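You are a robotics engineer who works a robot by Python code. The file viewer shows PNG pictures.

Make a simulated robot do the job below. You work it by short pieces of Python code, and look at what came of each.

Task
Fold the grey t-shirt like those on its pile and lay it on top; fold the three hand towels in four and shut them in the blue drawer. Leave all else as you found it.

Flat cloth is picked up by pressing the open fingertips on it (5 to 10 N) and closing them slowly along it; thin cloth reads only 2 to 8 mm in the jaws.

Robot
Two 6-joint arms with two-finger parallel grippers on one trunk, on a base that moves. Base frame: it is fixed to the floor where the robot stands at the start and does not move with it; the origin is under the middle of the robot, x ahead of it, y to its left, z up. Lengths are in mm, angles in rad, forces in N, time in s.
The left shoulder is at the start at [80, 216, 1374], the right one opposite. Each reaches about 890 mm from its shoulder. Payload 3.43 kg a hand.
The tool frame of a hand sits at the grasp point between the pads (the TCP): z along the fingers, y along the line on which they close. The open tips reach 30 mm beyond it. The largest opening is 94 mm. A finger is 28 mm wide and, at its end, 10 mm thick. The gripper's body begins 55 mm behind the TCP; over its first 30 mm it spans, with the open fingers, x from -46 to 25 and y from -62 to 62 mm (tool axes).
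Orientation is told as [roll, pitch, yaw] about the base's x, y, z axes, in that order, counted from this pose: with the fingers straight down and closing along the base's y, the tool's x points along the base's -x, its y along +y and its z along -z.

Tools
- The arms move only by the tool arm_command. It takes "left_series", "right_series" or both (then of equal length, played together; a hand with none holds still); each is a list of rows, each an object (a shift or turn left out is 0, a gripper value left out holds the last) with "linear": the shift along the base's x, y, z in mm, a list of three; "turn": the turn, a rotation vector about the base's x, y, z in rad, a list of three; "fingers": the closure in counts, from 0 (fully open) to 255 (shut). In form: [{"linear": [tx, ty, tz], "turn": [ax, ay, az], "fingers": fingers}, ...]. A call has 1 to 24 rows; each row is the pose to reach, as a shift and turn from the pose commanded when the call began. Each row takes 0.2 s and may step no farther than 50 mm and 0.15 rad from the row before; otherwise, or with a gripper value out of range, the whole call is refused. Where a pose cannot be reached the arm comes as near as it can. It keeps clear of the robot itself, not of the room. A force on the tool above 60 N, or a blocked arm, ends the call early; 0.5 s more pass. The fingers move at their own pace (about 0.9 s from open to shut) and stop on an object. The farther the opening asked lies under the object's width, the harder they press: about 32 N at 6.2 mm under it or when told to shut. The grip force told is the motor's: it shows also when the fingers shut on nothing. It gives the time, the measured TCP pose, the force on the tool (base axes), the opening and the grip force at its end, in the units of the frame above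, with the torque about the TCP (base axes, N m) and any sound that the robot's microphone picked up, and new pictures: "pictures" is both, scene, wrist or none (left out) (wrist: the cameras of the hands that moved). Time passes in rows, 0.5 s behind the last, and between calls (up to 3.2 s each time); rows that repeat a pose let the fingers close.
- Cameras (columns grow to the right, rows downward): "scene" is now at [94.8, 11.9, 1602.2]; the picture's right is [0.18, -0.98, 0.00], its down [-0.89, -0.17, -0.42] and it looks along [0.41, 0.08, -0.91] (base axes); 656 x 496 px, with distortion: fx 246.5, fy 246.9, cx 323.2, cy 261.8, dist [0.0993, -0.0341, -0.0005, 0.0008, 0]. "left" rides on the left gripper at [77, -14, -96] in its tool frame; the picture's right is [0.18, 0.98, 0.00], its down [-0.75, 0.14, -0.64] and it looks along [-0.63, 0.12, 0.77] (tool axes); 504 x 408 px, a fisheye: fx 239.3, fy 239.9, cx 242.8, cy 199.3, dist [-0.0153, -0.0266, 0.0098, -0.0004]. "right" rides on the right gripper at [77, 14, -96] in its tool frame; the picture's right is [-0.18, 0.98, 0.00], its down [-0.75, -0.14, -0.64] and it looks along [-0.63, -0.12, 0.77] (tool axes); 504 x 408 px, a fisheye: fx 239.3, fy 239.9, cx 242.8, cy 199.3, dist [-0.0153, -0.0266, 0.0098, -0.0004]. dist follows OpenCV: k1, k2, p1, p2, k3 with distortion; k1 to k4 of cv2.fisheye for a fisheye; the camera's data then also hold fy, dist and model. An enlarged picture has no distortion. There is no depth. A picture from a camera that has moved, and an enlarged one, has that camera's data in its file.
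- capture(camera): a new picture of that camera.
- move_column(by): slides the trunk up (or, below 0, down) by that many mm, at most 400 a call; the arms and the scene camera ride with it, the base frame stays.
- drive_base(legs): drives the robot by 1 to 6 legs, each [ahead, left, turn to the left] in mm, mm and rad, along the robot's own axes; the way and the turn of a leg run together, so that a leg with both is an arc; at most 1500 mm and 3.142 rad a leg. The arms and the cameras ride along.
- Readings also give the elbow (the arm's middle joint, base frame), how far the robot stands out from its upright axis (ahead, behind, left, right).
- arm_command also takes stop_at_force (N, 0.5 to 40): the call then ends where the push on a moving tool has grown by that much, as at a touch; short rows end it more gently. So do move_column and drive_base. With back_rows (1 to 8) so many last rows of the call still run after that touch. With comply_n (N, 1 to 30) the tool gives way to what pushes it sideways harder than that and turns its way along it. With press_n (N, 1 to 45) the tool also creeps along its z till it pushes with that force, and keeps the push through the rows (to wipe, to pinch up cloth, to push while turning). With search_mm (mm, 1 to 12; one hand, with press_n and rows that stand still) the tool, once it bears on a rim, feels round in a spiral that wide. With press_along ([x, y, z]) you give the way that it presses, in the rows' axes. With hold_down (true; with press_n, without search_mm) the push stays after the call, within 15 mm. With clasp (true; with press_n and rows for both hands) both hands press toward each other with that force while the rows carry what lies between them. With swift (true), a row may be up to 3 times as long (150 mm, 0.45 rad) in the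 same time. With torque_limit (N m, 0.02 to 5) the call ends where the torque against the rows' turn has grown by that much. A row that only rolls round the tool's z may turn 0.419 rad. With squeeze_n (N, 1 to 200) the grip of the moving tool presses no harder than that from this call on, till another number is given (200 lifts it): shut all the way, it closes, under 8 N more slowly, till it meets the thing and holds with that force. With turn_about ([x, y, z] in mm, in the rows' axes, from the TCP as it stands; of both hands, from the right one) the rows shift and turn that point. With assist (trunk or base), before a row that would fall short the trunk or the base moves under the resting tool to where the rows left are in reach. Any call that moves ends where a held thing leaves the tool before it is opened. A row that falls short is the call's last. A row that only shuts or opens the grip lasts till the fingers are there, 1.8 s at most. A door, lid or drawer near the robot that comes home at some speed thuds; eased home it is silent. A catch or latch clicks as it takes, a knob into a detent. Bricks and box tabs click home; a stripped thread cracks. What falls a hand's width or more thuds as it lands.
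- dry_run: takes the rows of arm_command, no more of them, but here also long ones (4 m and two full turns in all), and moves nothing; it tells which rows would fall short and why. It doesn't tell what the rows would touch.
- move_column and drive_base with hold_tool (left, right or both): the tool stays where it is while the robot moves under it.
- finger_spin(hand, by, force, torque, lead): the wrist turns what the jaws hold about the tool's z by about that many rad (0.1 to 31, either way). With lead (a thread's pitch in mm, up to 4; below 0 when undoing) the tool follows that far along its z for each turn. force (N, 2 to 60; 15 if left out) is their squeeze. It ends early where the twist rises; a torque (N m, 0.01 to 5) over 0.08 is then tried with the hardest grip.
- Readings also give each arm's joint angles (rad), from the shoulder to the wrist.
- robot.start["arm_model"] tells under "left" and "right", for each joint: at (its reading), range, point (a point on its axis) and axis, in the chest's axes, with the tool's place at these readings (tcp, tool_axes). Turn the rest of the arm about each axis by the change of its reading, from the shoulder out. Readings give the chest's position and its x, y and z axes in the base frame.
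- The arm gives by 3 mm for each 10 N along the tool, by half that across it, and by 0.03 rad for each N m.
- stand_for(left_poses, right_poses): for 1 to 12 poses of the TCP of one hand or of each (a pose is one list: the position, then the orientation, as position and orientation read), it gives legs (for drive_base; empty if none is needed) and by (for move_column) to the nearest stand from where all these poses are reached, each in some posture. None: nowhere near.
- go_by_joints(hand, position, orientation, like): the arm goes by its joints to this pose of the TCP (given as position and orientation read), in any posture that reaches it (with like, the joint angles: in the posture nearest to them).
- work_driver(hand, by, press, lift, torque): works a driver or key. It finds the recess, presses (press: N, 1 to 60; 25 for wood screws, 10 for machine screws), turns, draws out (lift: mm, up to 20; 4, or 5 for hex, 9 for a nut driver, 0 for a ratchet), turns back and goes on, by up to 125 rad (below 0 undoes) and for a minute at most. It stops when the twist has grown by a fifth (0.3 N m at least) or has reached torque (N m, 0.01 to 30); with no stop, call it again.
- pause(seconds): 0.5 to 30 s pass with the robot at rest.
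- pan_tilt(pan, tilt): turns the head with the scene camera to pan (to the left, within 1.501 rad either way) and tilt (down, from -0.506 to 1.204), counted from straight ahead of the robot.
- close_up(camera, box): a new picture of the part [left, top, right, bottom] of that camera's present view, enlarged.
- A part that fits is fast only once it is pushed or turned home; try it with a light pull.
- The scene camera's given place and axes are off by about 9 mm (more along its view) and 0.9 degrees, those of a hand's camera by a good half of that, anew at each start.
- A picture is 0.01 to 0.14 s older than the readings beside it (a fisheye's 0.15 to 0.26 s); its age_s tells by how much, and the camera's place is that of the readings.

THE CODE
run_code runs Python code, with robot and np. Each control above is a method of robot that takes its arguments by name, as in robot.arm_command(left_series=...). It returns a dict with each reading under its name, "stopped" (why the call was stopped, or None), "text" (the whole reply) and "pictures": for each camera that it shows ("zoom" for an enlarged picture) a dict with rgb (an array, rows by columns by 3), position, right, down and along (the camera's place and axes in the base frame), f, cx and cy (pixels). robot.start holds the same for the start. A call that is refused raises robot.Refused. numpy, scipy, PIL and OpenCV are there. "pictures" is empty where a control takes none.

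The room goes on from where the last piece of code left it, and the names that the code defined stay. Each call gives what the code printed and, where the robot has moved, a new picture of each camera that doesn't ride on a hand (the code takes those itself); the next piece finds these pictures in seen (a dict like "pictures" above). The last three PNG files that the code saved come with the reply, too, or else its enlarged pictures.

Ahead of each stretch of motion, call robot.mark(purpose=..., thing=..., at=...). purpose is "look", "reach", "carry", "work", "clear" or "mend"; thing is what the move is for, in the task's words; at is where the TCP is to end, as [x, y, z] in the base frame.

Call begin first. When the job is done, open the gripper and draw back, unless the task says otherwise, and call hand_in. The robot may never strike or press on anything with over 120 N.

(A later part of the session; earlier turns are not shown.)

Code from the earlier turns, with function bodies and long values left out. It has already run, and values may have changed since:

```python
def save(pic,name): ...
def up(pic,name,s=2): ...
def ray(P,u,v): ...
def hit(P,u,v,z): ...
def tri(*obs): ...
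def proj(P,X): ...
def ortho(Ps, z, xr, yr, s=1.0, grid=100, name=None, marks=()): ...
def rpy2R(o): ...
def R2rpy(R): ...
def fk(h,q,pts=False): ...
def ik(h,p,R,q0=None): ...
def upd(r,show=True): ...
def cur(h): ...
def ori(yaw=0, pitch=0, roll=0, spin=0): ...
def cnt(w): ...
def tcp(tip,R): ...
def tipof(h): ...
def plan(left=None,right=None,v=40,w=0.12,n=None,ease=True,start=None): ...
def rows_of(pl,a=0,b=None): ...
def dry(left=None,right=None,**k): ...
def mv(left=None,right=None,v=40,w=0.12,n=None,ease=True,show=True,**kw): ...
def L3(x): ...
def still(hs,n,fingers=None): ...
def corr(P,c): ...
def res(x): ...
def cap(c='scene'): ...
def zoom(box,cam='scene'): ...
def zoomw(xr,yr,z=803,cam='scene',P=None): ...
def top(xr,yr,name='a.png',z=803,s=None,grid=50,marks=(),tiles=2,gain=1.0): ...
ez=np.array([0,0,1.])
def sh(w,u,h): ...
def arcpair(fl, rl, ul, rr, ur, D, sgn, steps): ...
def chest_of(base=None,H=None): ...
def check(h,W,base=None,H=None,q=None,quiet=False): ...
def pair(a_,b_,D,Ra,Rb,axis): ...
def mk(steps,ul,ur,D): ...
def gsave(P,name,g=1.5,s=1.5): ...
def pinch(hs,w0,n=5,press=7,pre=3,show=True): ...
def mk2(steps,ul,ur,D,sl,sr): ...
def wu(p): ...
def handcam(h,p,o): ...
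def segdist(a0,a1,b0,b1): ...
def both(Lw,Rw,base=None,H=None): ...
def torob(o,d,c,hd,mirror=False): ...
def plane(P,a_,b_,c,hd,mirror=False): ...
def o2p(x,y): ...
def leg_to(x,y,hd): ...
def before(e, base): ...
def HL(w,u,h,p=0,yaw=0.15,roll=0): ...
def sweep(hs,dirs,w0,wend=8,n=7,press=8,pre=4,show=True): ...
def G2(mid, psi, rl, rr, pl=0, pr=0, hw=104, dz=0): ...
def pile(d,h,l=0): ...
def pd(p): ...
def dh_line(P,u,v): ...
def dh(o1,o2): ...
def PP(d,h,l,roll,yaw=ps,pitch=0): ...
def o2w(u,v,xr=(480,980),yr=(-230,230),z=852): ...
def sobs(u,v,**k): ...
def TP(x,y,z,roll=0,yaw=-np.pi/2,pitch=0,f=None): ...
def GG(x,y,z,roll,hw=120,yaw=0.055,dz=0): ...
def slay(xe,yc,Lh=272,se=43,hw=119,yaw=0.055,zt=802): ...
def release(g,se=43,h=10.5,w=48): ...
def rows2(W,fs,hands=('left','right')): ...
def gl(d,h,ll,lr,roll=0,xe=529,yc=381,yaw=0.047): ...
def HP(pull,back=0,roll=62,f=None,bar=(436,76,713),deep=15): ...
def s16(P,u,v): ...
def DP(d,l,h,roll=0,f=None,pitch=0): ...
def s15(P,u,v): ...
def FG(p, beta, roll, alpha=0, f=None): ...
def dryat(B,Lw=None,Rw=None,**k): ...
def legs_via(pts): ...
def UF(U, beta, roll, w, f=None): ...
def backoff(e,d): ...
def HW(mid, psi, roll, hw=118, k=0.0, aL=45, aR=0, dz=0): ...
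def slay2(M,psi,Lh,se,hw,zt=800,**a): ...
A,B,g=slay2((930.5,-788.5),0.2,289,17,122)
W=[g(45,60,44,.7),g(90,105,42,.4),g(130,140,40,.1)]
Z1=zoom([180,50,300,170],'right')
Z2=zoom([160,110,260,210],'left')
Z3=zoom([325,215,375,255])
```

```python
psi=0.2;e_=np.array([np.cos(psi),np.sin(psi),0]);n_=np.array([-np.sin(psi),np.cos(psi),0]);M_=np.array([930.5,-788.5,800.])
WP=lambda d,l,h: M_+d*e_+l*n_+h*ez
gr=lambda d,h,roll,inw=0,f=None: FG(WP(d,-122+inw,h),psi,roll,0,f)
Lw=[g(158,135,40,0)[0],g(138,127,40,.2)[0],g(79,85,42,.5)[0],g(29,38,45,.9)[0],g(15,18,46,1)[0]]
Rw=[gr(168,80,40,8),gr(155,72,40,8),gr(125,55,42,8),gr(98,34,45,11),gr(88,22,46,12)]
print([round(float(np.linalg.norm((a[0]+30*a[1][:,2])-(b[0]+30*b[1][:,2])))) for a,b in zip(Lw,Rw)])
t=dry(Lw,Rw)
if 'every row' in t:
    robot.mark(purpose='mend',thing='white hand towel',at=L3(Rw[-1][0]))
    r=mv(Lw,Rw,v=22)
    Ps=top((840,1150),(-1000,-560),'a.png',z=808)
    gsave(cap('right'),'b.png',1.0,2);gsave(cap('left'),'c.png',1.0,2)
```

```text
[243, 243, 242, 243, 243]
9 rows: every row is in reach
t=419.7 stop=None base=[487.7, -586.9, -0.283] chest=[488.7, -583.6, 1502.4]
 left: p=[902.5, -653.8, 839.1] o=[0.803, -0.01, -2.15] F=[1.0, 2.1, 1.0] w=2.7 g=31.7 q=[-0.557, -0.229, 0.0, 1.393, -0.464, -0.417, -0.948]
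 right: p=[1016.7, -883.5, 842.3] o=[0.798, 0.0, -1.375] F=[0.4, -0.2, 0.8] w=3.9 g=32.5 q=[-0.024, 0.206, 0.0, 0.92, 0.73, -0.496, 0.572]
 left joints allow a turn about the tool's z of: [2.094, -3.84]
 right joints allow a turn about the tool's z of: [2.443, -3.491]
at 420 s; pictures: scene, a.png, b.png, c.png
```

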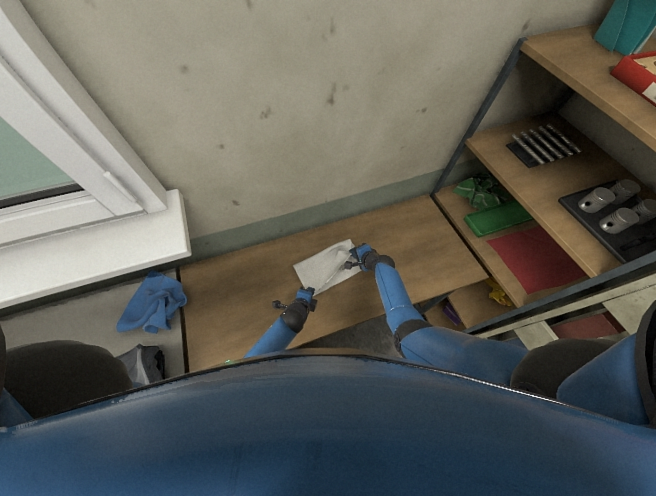

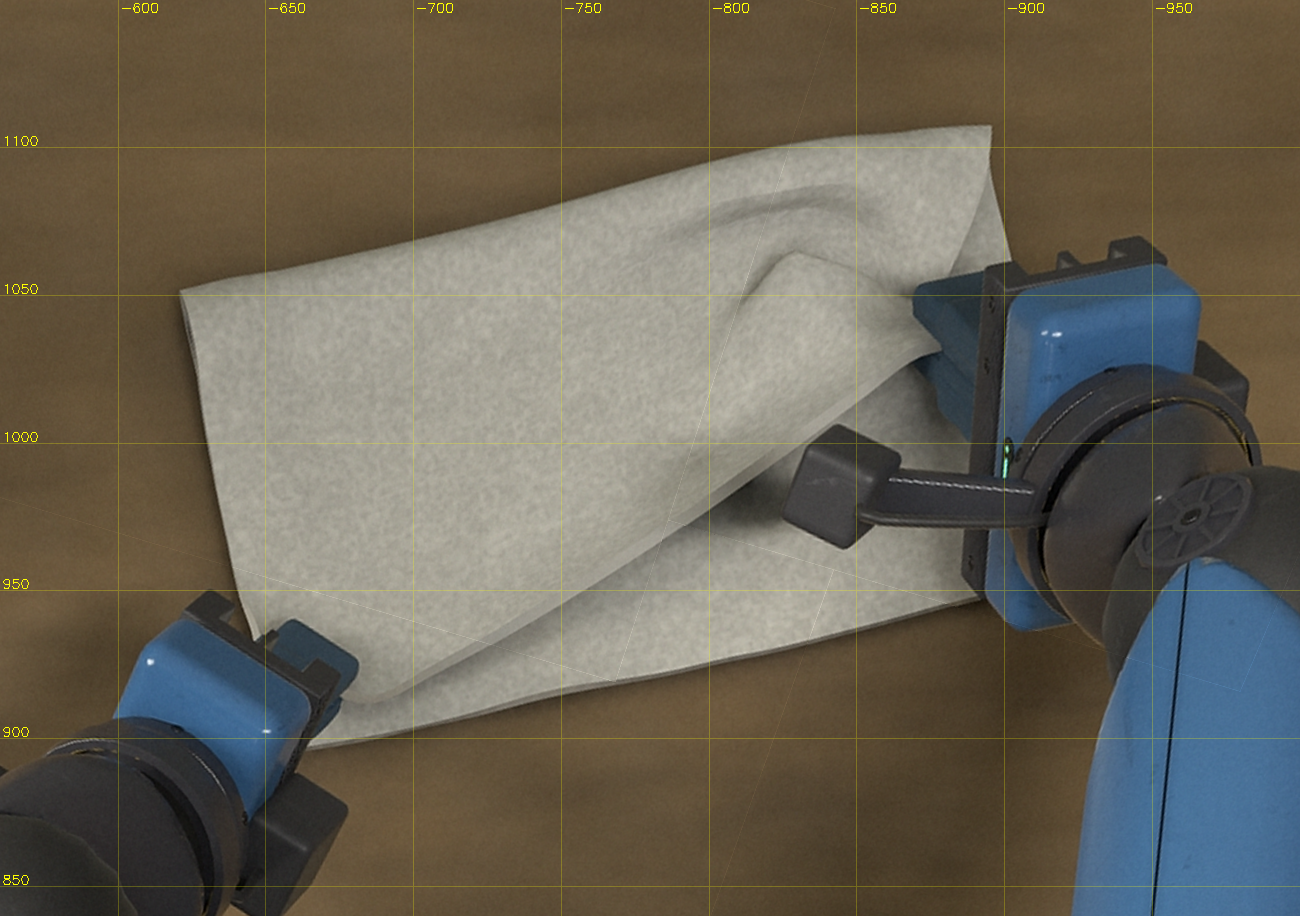

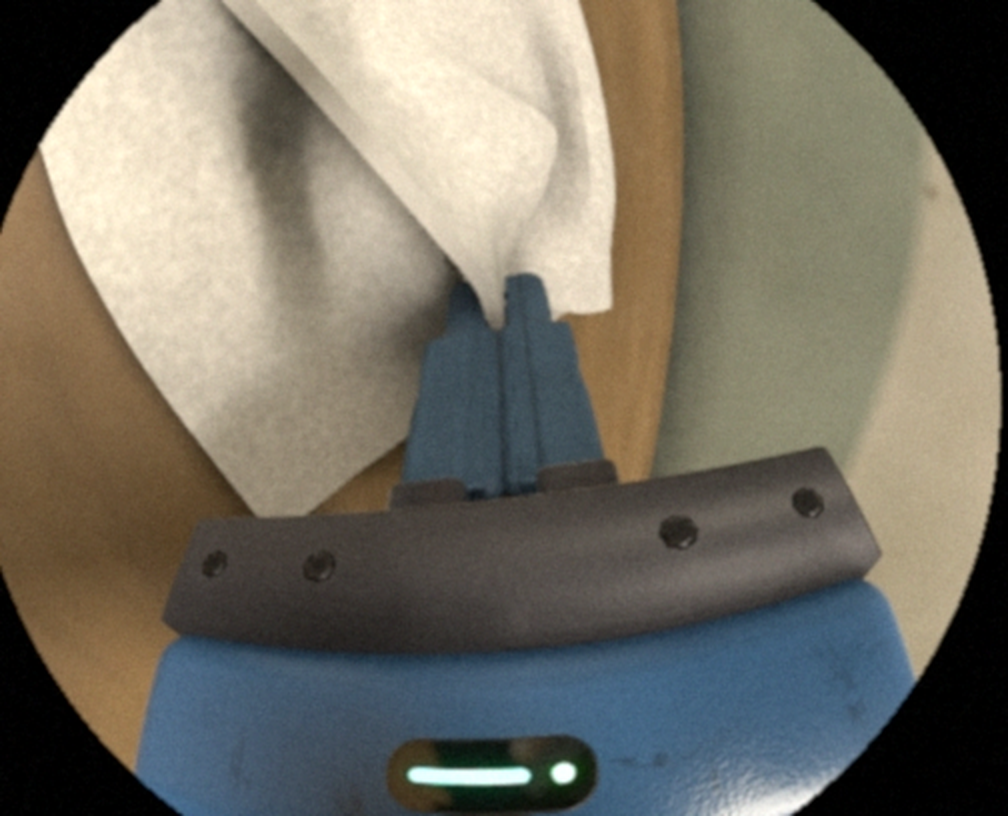

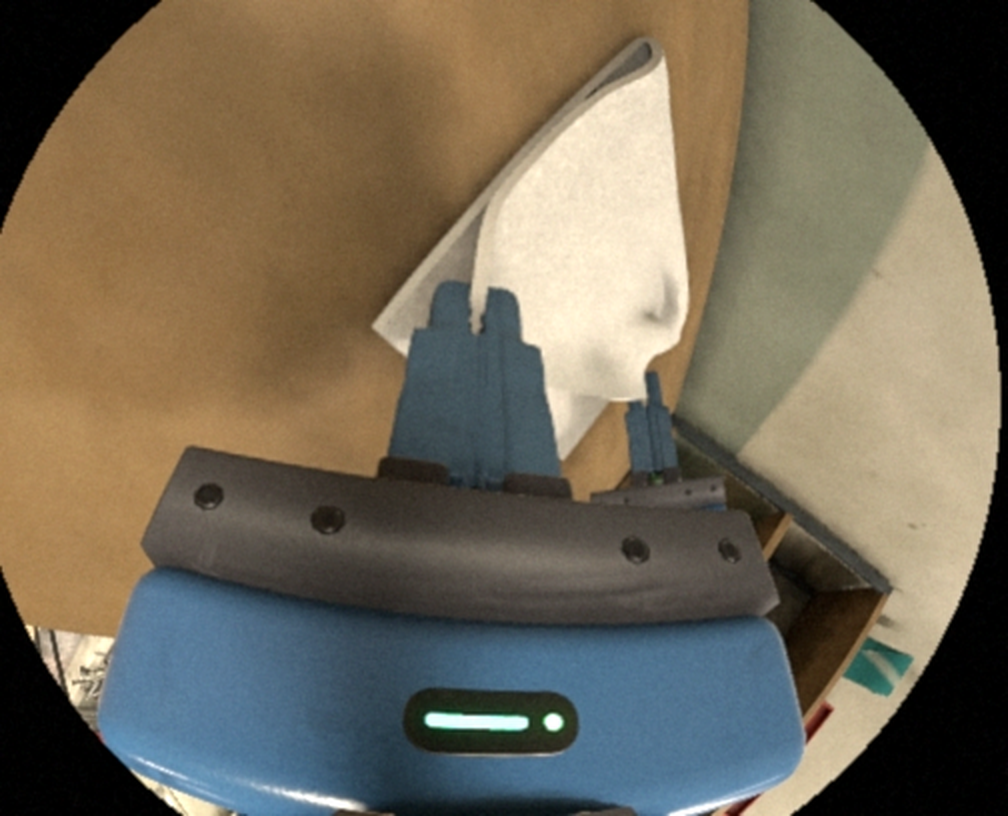

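```python
pL,RL=cur('left')
c=RL[:,1]*np.sign(RL[2,1]); zL=RL[:,2]
rel=[(pL+4*c,RL,cnt(20)),(pL+8*c-3*zL,RL,cnt(20))]
Pp=lambda z: FG([1090,-886,z],0.2,-8,20,0)
way=[(pL+8*c-40*zL,RL,cnt(20)),FG([950,-690,900],0.0,25,22,0),FG([1055,-820,885],0.2,-4,22,0),Pp(840),Pp(826)]
t=dry(rel+way+[Pp(810)]);print(c)
for H in (1502,1450,1400):
    try: print(H,check([Pp(810)],'left',None,H))
    except Exception as ex: print(ex);break
```

```text
16 rows: left hand would fall short: row 13, 14, 15, 16 (row 13: the arm is stretched; short by 28.0 mm and 0.017 rad; the last pose is in reach with the trunk moved by -200.0 mm; with assist the robot looks for a place from which the rows are in reach)
[ 0.585 -0.374  0.719]
can only concatenate list (not "str") to list
at 420 s; pictures: scene
```

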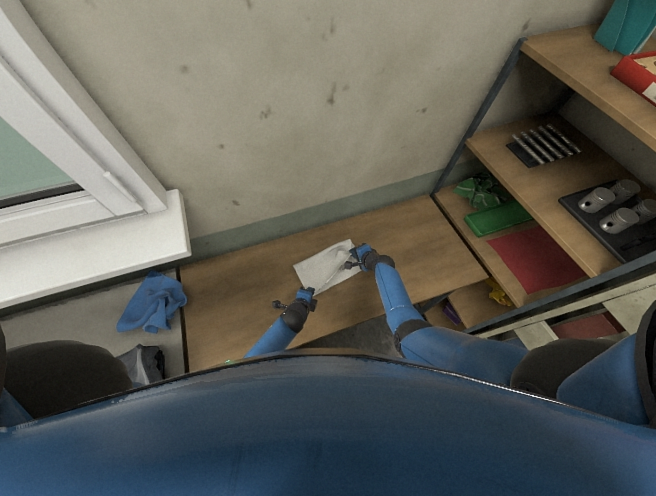

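```python
pR=cur('right')
for H in (1450,1400,1350):
    print(H);both([cur('left')]+way[1:3]+[Pp(810),Pp(810)],[pR]*4+[gr(14,20,46,0)],None,H)
```

```text
1450
err 0.0 0.0 [-0.56 -0.29  1.62 -0.34 -0.57 -1.09] [-0.02  0.12  1.22  0.54 -0.67  0.8 ] gap 281 elb z 1092 1095
err 0.0 0.0 [-0.44 -0.13  1.85  0.03 -1.15 -0.94] [-0.02  0.12  1.22  0.54 -0.67  0.8 ] gap 249 elb z 1086 1095
err 0.0 0.0 [-0.38  0.57  0.92  0.31 -1.25 -0.76] [-0.02  0.12  1.22  0.54 -0.67  0.8 ] gap 157 elb z 1166 1095
err 57.8 0.0 [-0.43  0.85  0.22  0.39 -0.75 -0.85] [-0.02  0.12  1.22  0.54 -0.67  0.8 ] gap 113 elb z 1238 1095
err 57.8 0.0 [-0.43  0.85  0.22  0.39 -0.75 -0.85] [ 0.12 -0.05  1.4   0.63 -0.76  0.64] gap 183 elb z 1238 1086
1400
err 0.0 0.0 [-0.56 -0.33  1.81 -0.28 -0.72 -1.17] [-0.02  0.08  1.43  0.45 -0.82  0.92] gap 281 elb z 1045 1042
err 0.0 0.0 [-0.44 -0.12  2.    0.03 -1.31 -0.94] [-0.02  0.08  1.43  0.45 -0.82  0.92] gap 249 elb z 1036 1042
err 0.0 0.0 [-0.38  0.55  1.11  0.3  -1.41 -0.71] [-0.02  0.08  1.43  0.45 -0.82  0.92] gap 157 elb z 1111 1042
err 34.7 0.0 [-0.43  0.91  0.22  0.38 -0.87 -0.83] [-0.02  0.08  1.43  0.45 -0.82  0.92] gap 115 elb z 1209 1042
err 34.7 0.0 [-0.43  0.91  0.22  0.38 -0.87 -0.83] [ 0.12 -0.08  1.6   0.55 -0.89  0.76] gap 188 elb z 1209 1036
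1350
err 0.0 0.0 [-0.56 -0.34  1.98 -0.24 -0.87 -1.22] [-0.02  0.07  1.6   0.4  -0.96  1.  ] gap 281 elb z 997 991
err 0.0 0.0 [-0.44 -0.08  2.12  0.02 -1.47 -0.93] [-0.02  0.07  1.6   0.4  -0.96  1.  ] gap 249 elb z 986 991
err 0.0 0.0 [-0.38  0.56  1.25  0.3  -1.56 -0.66] [-0.02  0.07  1.6   0.4  -0.96  1.  ] gap 157 elb z 1063 991
err 14.9 0.0 [-0.42  0.99  0.22  0.37 -0.99 -0.81] [-0.02  0.07  1.6   0.4  -0.96  1.  ] gap 121 elb z 1181 991
err 14.9 0.0 [-0.42  0.99  0.22  0.37 -0.99 -0.81] [ 0.12 -0.09  1.77  0.49 -1.03  0.86] gap 195 elb z 1181 986
at 420 s; pictures: none, as the robot has not moved
```

```python
from scipy.spatial import cKDTree
def hull_pts(h,w=5):
    pts=[]
    def box(x,y,z,s=6):
        G=np.stack(np.meshgrid(*[np.linspace(a,b,max(2,int((b-a)/s)+1)) for a,b in (x,y,z)]),-1).reshape(-1,3);pts.append(G)
    box((-14,14),(-w/2-10,w/2+10),(0,30),4);box((-14,14),(-w/2-22,w/2+22),(-55,0),5)
    box((-25,25),(-62,62),(-110,-55));box((-46,-25),(-20,20),(-110,-55));box((-42,42),(-42,42),(-200,-110),9)
    s=-14 if h=='left' else 14
    box((60,98),(s-18,s+18),(-125,-85));box((25,60),(s-10,s+10),(-135,-110))
    return np.vstack(pts)
def gap(eL,eR,wL=5,wR=5):
    a=hull_pts('left',wL)@eL[1].T+eL[0];b=hull_pts('right',wR)@eR[1].T+eR[0]
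    return round(float(cKDTree(a).query(b)[0].min()),1)
for roll in (-8,0,5):
  for al in (20,30,40):
    E=FG([1090,-886,812],0.2,roll,al)
    print(roll,al,gap(E,pR),[round(check('left',[E],None,H,quiet=True)[0][1],1) for H in (1400,1350,1300)],check('left',[E],None,1350,quiet=True)[0][0].round(2))
```

```text
-8 20 20.5 [np.float64(33.9), np.float64(14.2), np.float64(0.0)] [-0.42  0.99  0.    0.22  0.37 -1.   -0.81]
-8 30 19.9 [np.float64(21.2), np.float64(0.0), np.float64(0.0)] [-0.38  0.93  0.    0.27  0.54 -0.94 -0.94]
-8 40 18.8 [np.float64(13.8), np.float64(0.0), np.float64(0.0)] [-0.35  0.73  0.    0.59  0.68 -0.95 -0.99]
0 20 5.5 [np.float64(20.9), np.float64(0.6), np.float64(0.0)] [-0.46  0.99  0.    0.22  0.25 -0.93 -0.76]
0 30 5.4 [np.float64(8.3), np.float64(0.0), np.float64(0.0)] [-0.42  0.74  0.    0.66  0.38 -1.01 -0.81]
0 40 15.9 [np.float64(1.7), np.float64(0.0), np.float64(0.0)] [-0.38  0.63  0.    0.78  0.55 -0.92 -0.94]
5 20 0.4 [np.float64(13.7), np.float64(0.0), np.float64(0.0)] [-0.48  0.83  0.    0.54  0.15 -1.04 -0.68]
5 30 0.8 [np.float64(0.9), np.float64(0.0), np.float64(0.0)] [-0.44  0.68  0.    0.77  0.29 -0.99 -0.77]
5 40 10.5 [np.float64(0.0), np.float64(0.0), np.float64(0.0)] [-0.4   0.58  0.    0.86  0.48 -0.89 -0.92]
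at 420 s; pictures: none, as the robot has not moved
```

```python
Pp=lambda z: FG([1090,-887,z],0.2,-8,32,0)
robot.mark(purpose='mend',thing='white hand towel',at=L3(Pp(815)[0]))
upd(robot.move_column(by=-160,hold_tool='both'))
pL,RL=cur('left')
c=RL[:,1]*np.sign(RL[2,1]); zL=RL[:,2]
rel=[(pL+3*c,RL,cnt(20)),(pL+7*c,RL,cnt(20)),(pL+8*c-8*zL,RL,cnt(20))]
way=[(pL+8*c-42*zL,RL,cnt(20)),FG([950,-690,895],0.0,25,22,0),FG([1070,-820,875],0.2,-8,30,0),Pp(845),Pp(830)]
t=dry(rel+way)
if 'every row' in t:
    upd(robot.arm_command(**rows2([(x,) for x in rel],[cnt(20)]*3,hands=('left',))),False)
    r=mv(way,v=35)
    Ps=top((840,1150),(-1000,-560),'a.png',z=808)
    gsave(cap('right'),'b.png',1.0,2);gsave(cap('left'),'c.png',1.0,2)
```

```text
t=422.6 stop=None base=[487.7, -586.9, -0.283] chest=[488.7, -583.6, 1343.7]
 left: p=[903.0, -653.9, 839.6] o=[0.803, -0.01, -2.15] F=[1.1, 1.6, 1.5] w=2.7 g=31.8 q=[-0.555, -0.347, 0.0, 2.009, -0.234, -0.888, -1.229]
 right: p=[1017.0, -883.4, 843.5] o=[0.798, 0.0, -1.375] F=[0.9, -0.3, 0.3] w=3.9 g=32.3 q=[-0.024, 0.07, 0.0, 1.625, 0.389, -0.986, 1.016]
16 rows: every row is in reach
t=428.1 stop=None base=[487.7, -586.9, -0.283] chest=[488.7, -583.7, 1343.7]
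 left: p=[1091.0, -872.3, 855.9] o=[-0.164, -0.557, -1.279] F=[0.5, 0.1, 1.7] w=0.0 g=25.7 q=[-0.372, 0.778, 0.0, 0.642, 0.511, -1.105, -0.827]
 right: p=[1017.3, -883.4, 842.8] o=[0.798, 0.0, -1.375] F=[0.5, 0.2, 1.0] w=3.9 g=32.1 q=[-0.024, 0.07, 0.0, 1.621, 0.389, -0.984, 1.016]
 left joints allow a turn about the tool's z of: [2.094, -3.84]
at 428 s; pictures: scene, a.png, b.png, c.png
```

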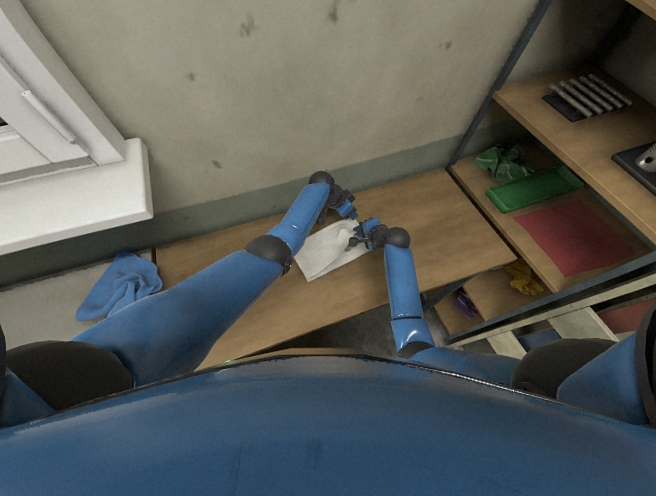

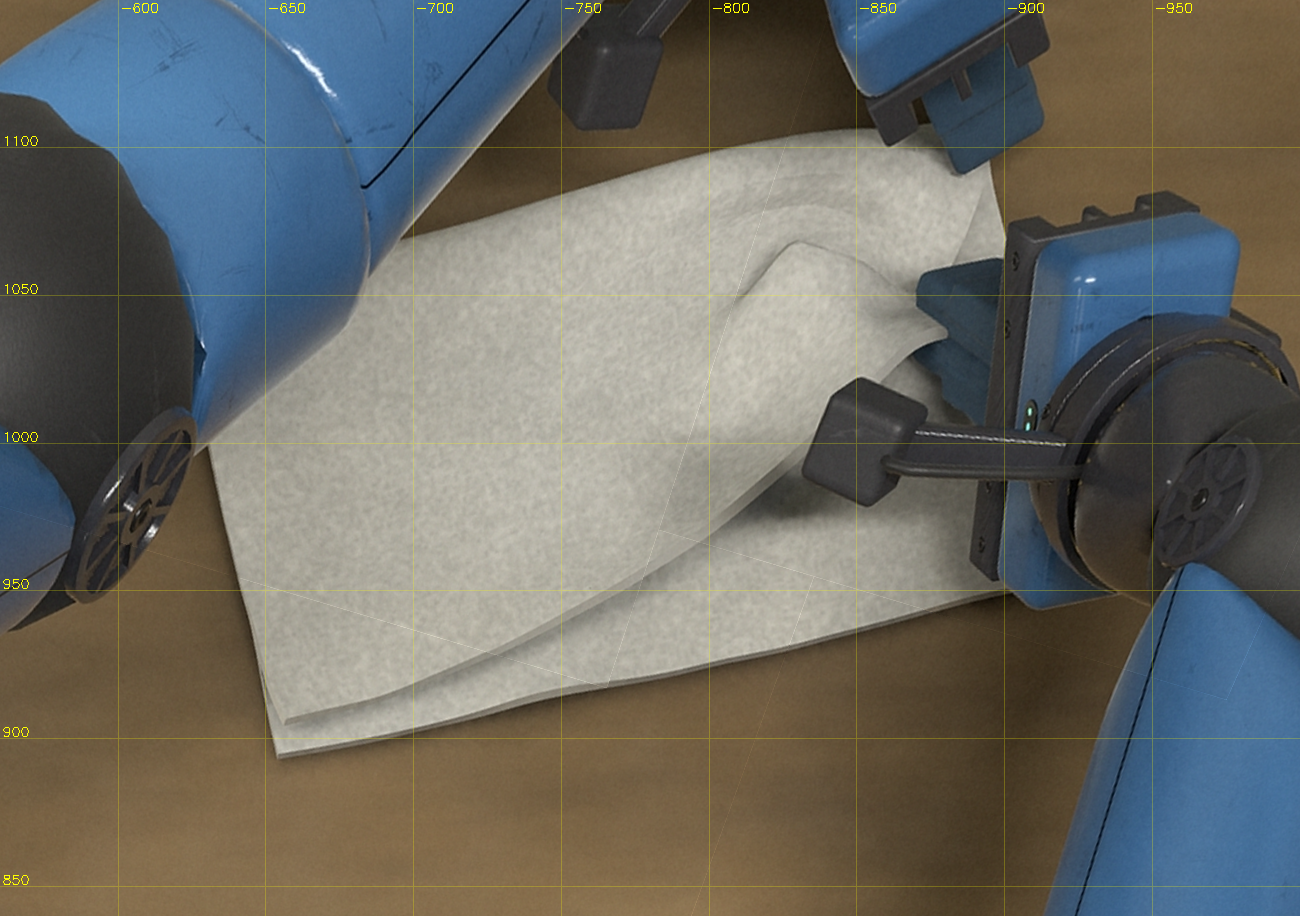

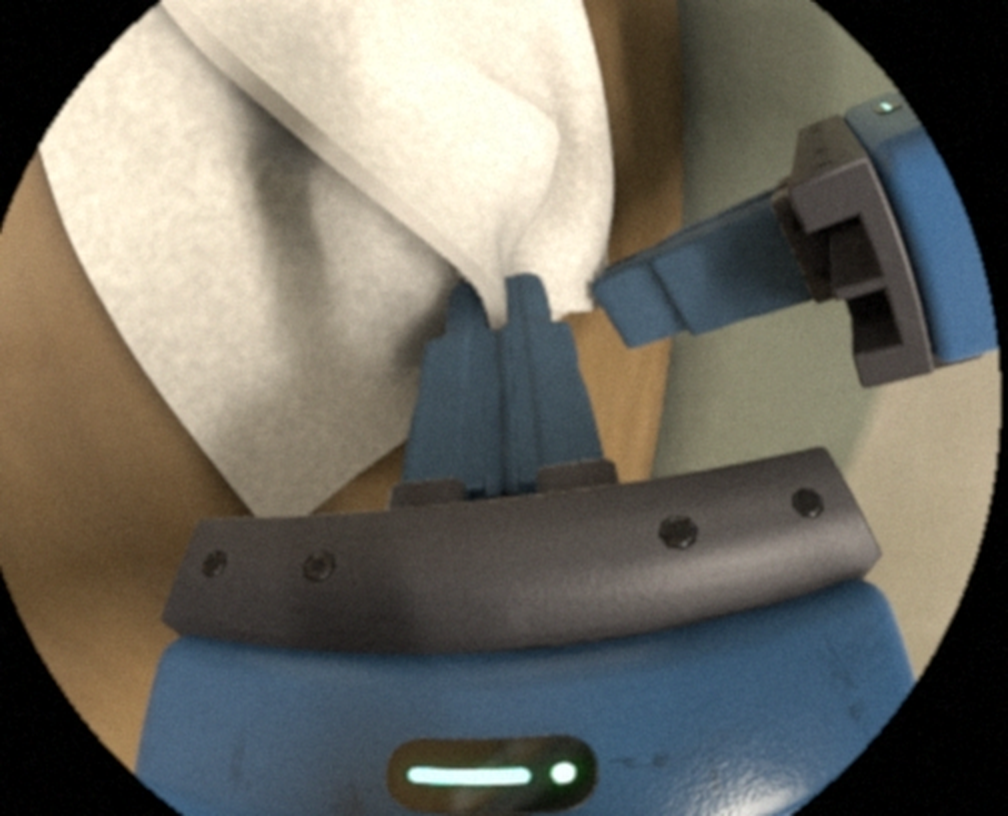

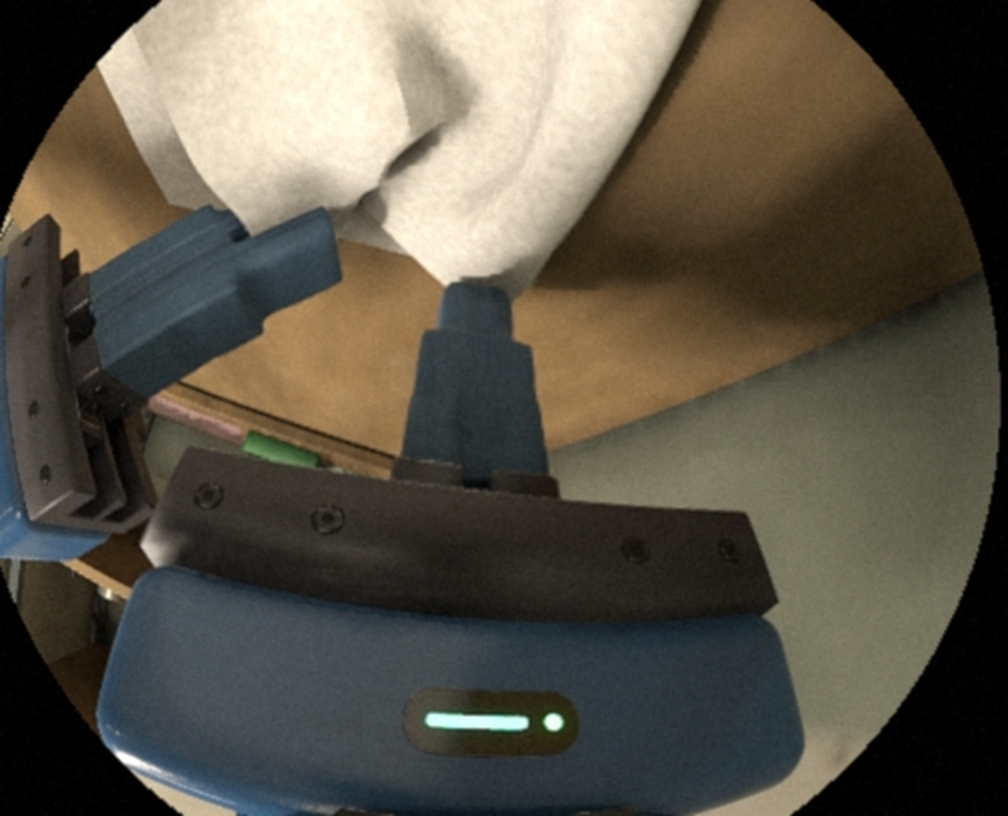

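```python
mv([FG([1085,-884,818],0.2,-8,32,0)],v=8,show=False)
upd(robot.arm_command(**still(['left'],4),press_n=14,press_along=[0,0,-1],hold_down=True))
print(tipof('left'))
robot.mark(purpose='mend',thing='white hand towel',at=L3(gr(45,22,46,6)[0]))
r=mv(None,[gr(45,22,46,6)],v=8,stop_at_force=7)
Ps=top((840,1150),(-1000,-560),'a.png',z=808)
gsave(cap('right'),'b.png',1.0,2);gsave(cap('left'),'c.png',1.0,2)
```

```text
t=430.4 stop=None base=[487.7, -586.8, -0.283] chest=[487.1, -582.8, 1343.8]
 left: p=[1085.4, -867.2, 837.7] o=[-0.162, -0.562, -1.288] F=[-1.4, 2.9, 12.8] w=0.0 g=25.3 q=[-0.368, 0.777, 0.0, 0.581, 0.534, -1.052, -0.876]
 right: p=[1016.2, -882.9, 843.5] o=[0.799, -0.002, -1.375] F=[0.6, 0.1, 0.9] w=3.9 g=31.7 q=[-0.024, 0.07, 0.0, 1.62, 0.389, -0.983, 1.016]
 left_mean force: [0.24, 1.46, 7.56]
 left_still pressing with: 14
 right_mean force: [0.5, 0.17, 0.96]
 left joints allow a turn about the tool's z of: [2.094, -3.84]
[1085.156 -883.701  812.647]
t=432.7 stop=None base=[487.7, -586.9, -0.283] chest=[487.2, -582.6, 1343.6]
 left: p=[1085.0, -867.1, 837.5] o=[-0.167, -0.56, -1.288] F=[-3.8, 3.5, 14.2] w=0.0 g=25.1 q=[-0.368, 0.78, 0.0, 0.574, 0.536, -1.054, -0.878]
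 right: p=[978.4, -897.5, 843.5] o=[0.812, -0.005, -1.372] F=[6.7, 0.3, 0.2] w=4.2 g=31.9 q=[0.045, -0.023, 0.0, 1.721, 0.445, -1.009, 0.934]
 left_still pressing with: 14
 right joints allow a turn about the tool's z of: [1.92, -3.84]
at 433 s; pictures: scene, a.png, b.png, c.png
```

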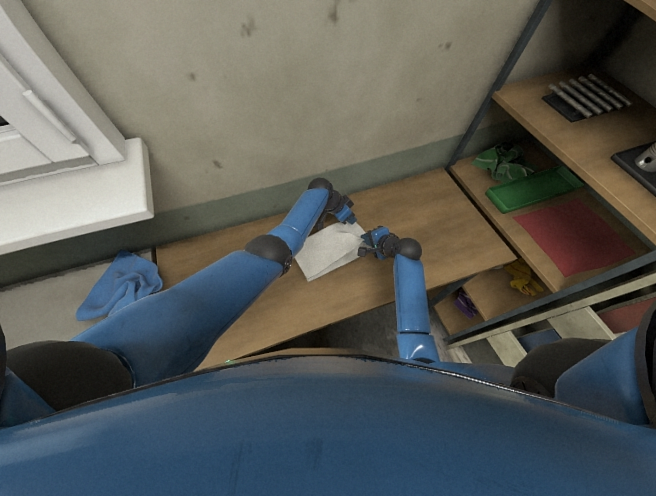

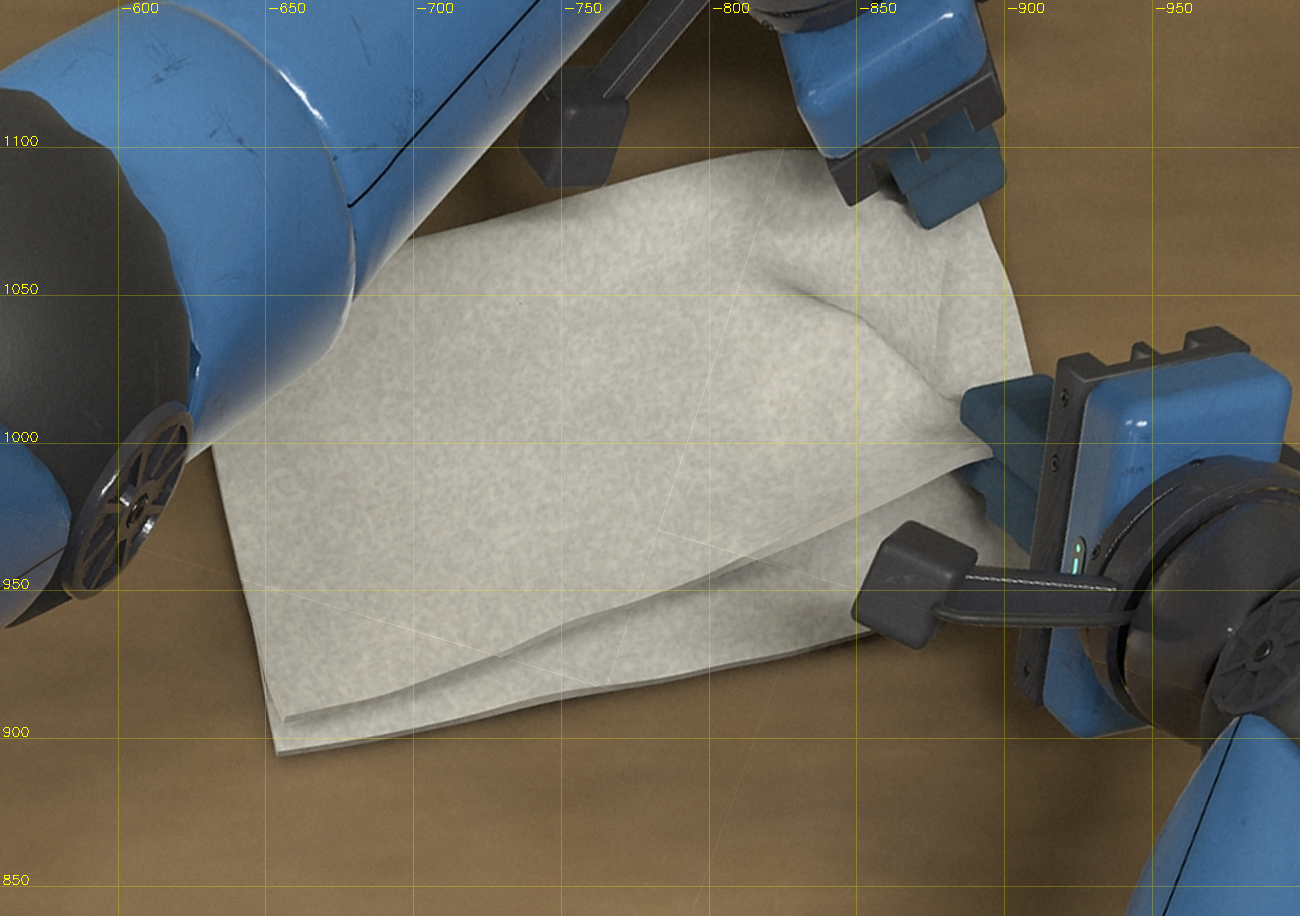

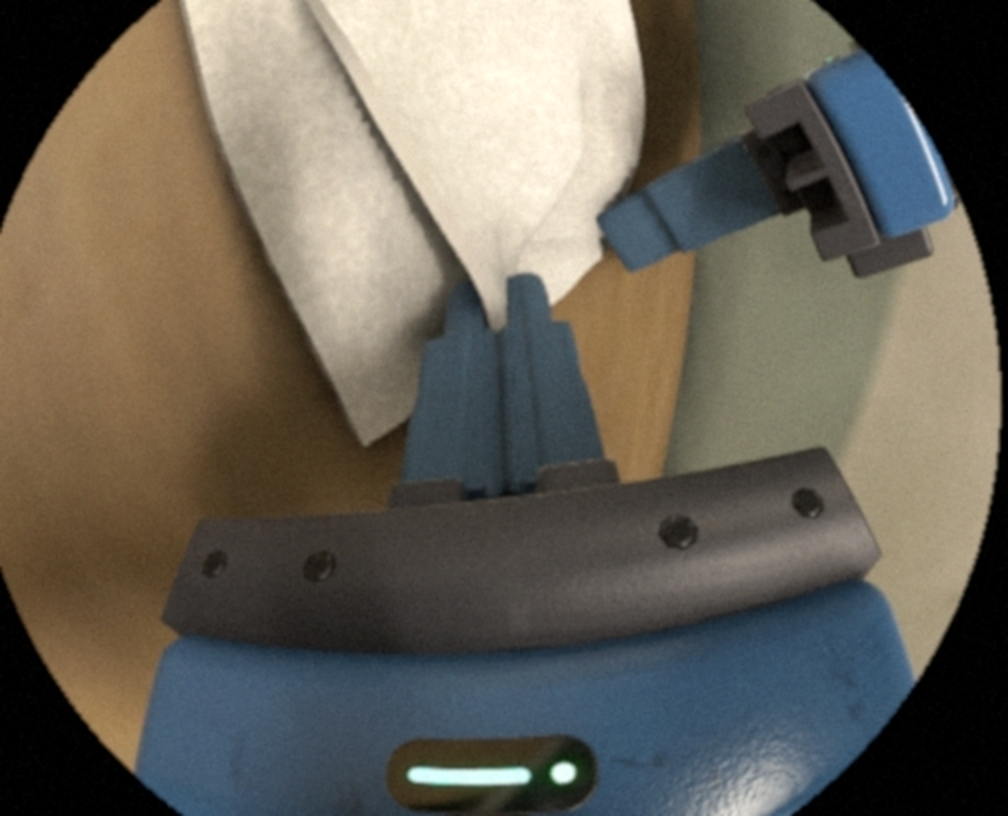

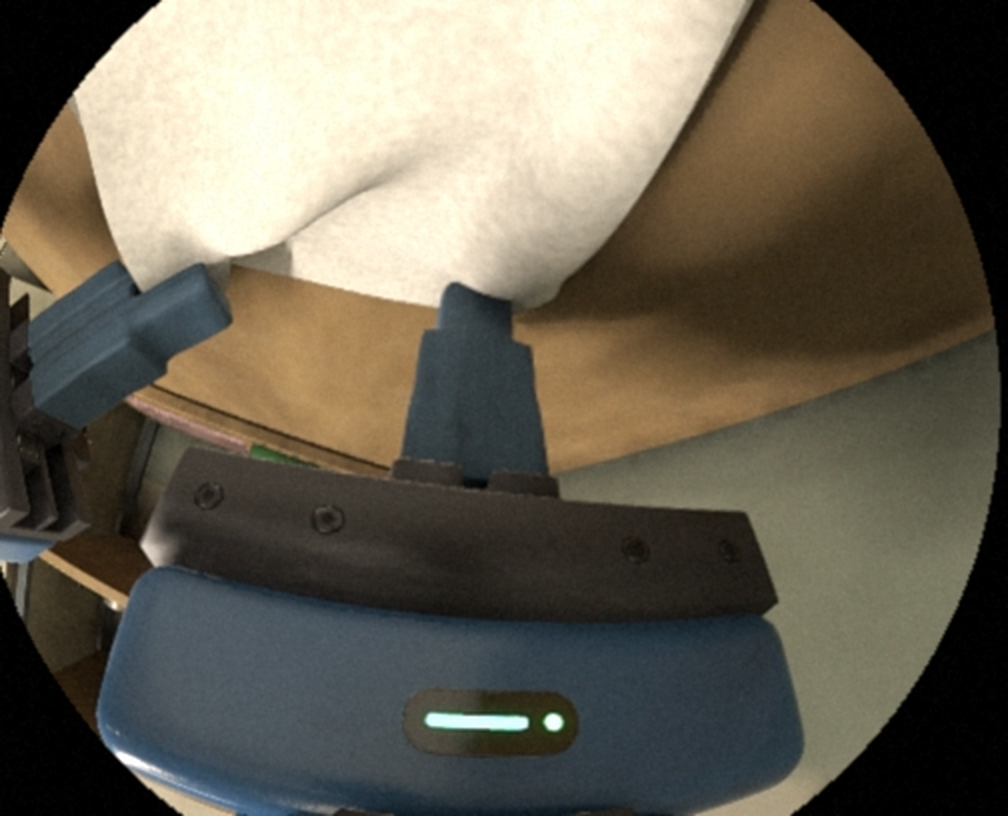

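```python
Z1=zoom([60,80,170,190],'left');gsave(Z1,'a.png',0.8,2)
Z2=zoom([205,85,305,185],'right');gsave(Z2,'b.png',0.8,2)
Z3=zoomw((970,1090),(-920,-810),815);gsave(Z3,'c.png',0.8,1.6)
```

```text
at 433 s; pictures: a.png, b.png, c.png
```

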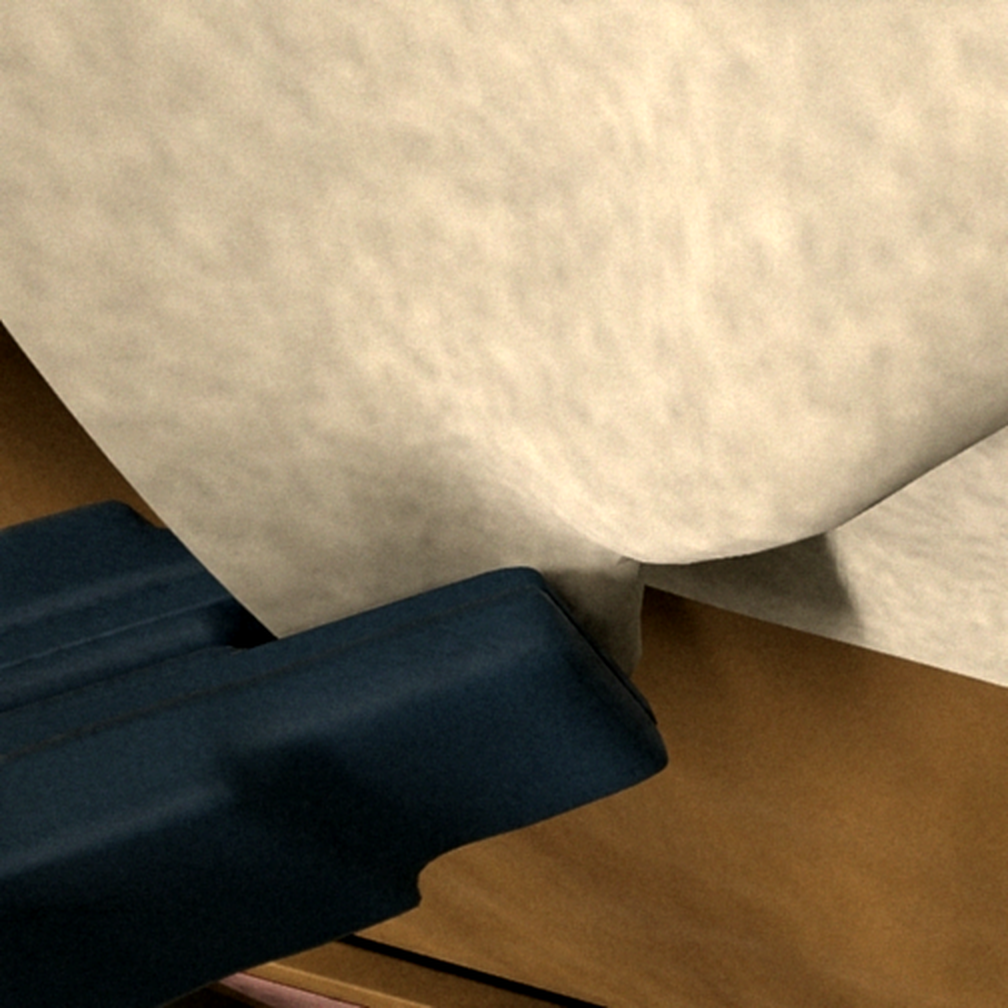

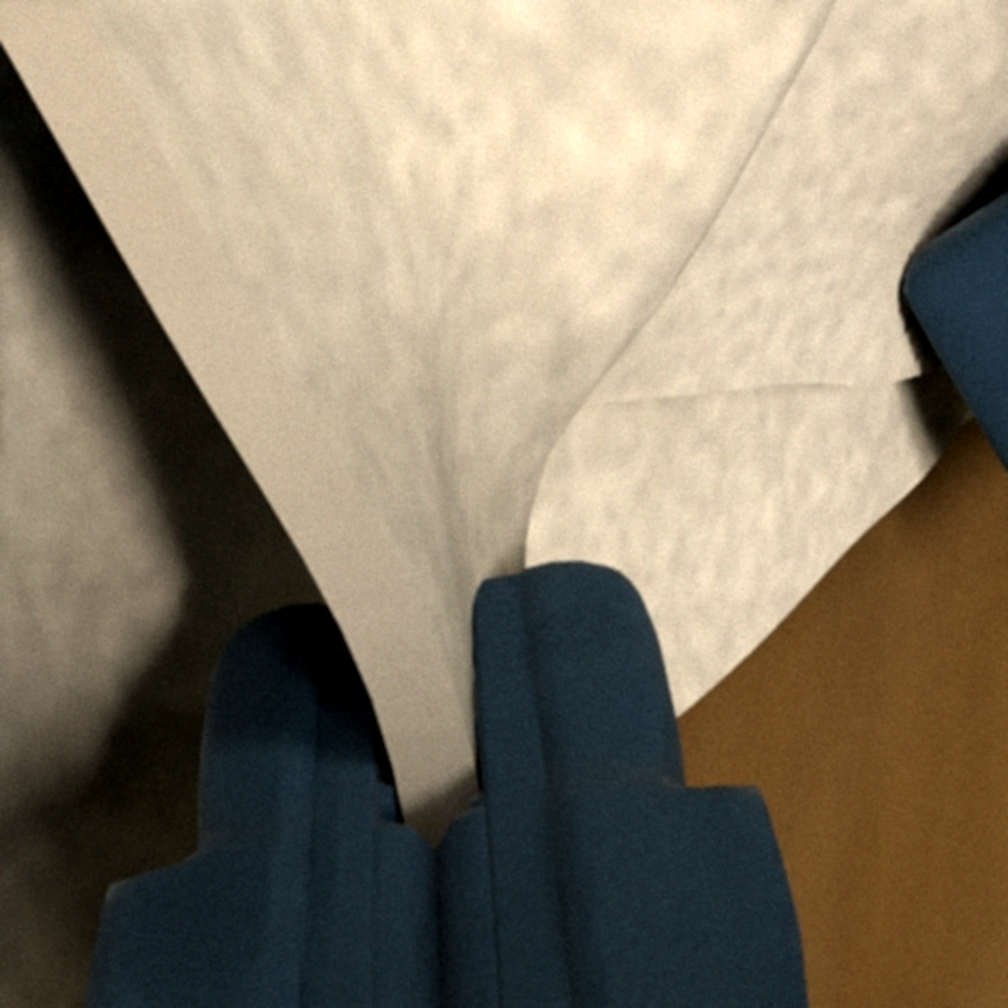

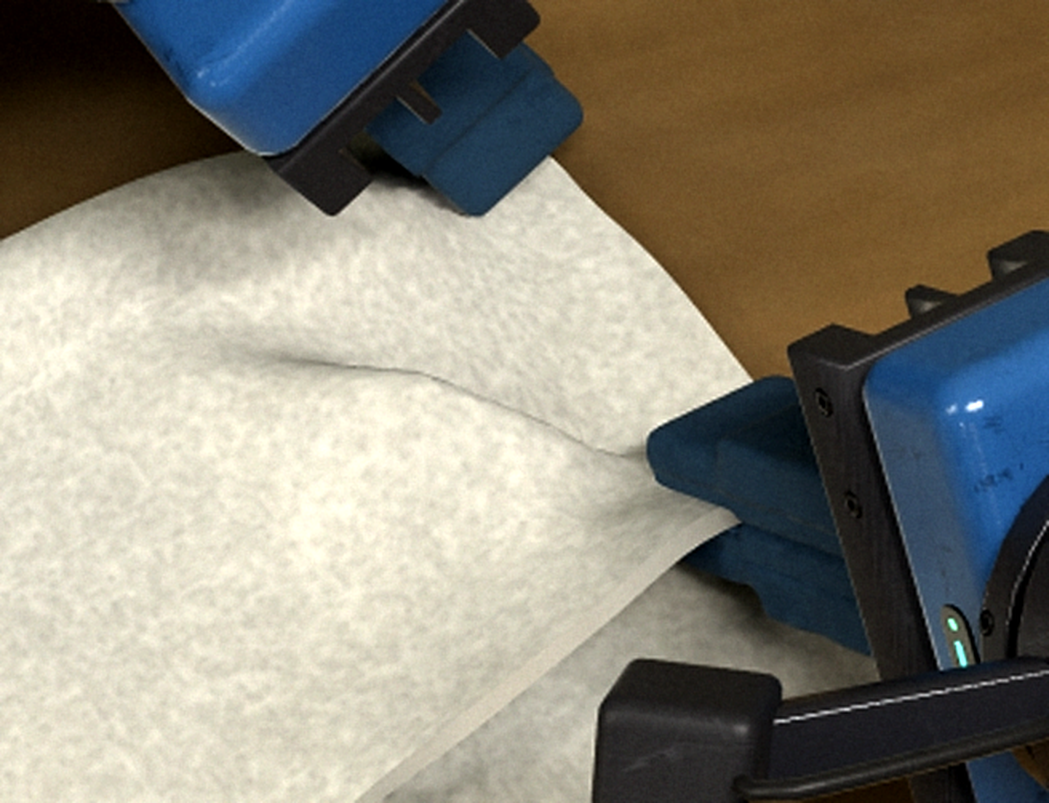

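```python
upd(robot.arm_command(**still(['left'],3),press_n=26,press_along=[0,0,-1],hold_down=True),False)
r=mv(None,[gr(24,21,46,0)],v=5,stop_at_force=9)
Ps=top((840,1150),(-1000,-560),'a.png',z=808)
gsave(cap('right'),'b.png',1.0,2);gsave(cap('left'),'c.png',1.0,2)
```

```text
t=435.4 stop=stopped in row 7 (right hand): the force on the tool changed by as much as was asked; the commanded pose now lies on the row's line, as far along as the tool got base=[487.6, -586.9, -0.283] chest=[485.4, -581.4, 1343.7]
 left: p=[1085.2, -867.5, 836.9] o=[-0.171, -0.562, -1.286] F=[-8.2, 5.8, 25.3] w=0.0 g=25.2 q=[-0.368, 0.803, 0.0, 0.527, 0.548, -1.035, -0.897]
 right: p=[963.5, -905.2, 842.3] o=[0.82, 0.007, -1.382] F=[7.8, 0.2, 0.3] w=4.2 g=31.5 q=[0.086, -0.052, 0.0, 1.742, 0.483, -1.012, 0.901]
 left_still pressing with: 26
 right joints allow a turn about the tool's z of: [2.094, -3.84]
 stopped in row 7 (right hand): the force on the tool changed by as much as was asked; the commanded pose now lies on the row's line, as far along as the tool got
at 435 s; pictures: scene, a.png, b.png, c.png
```

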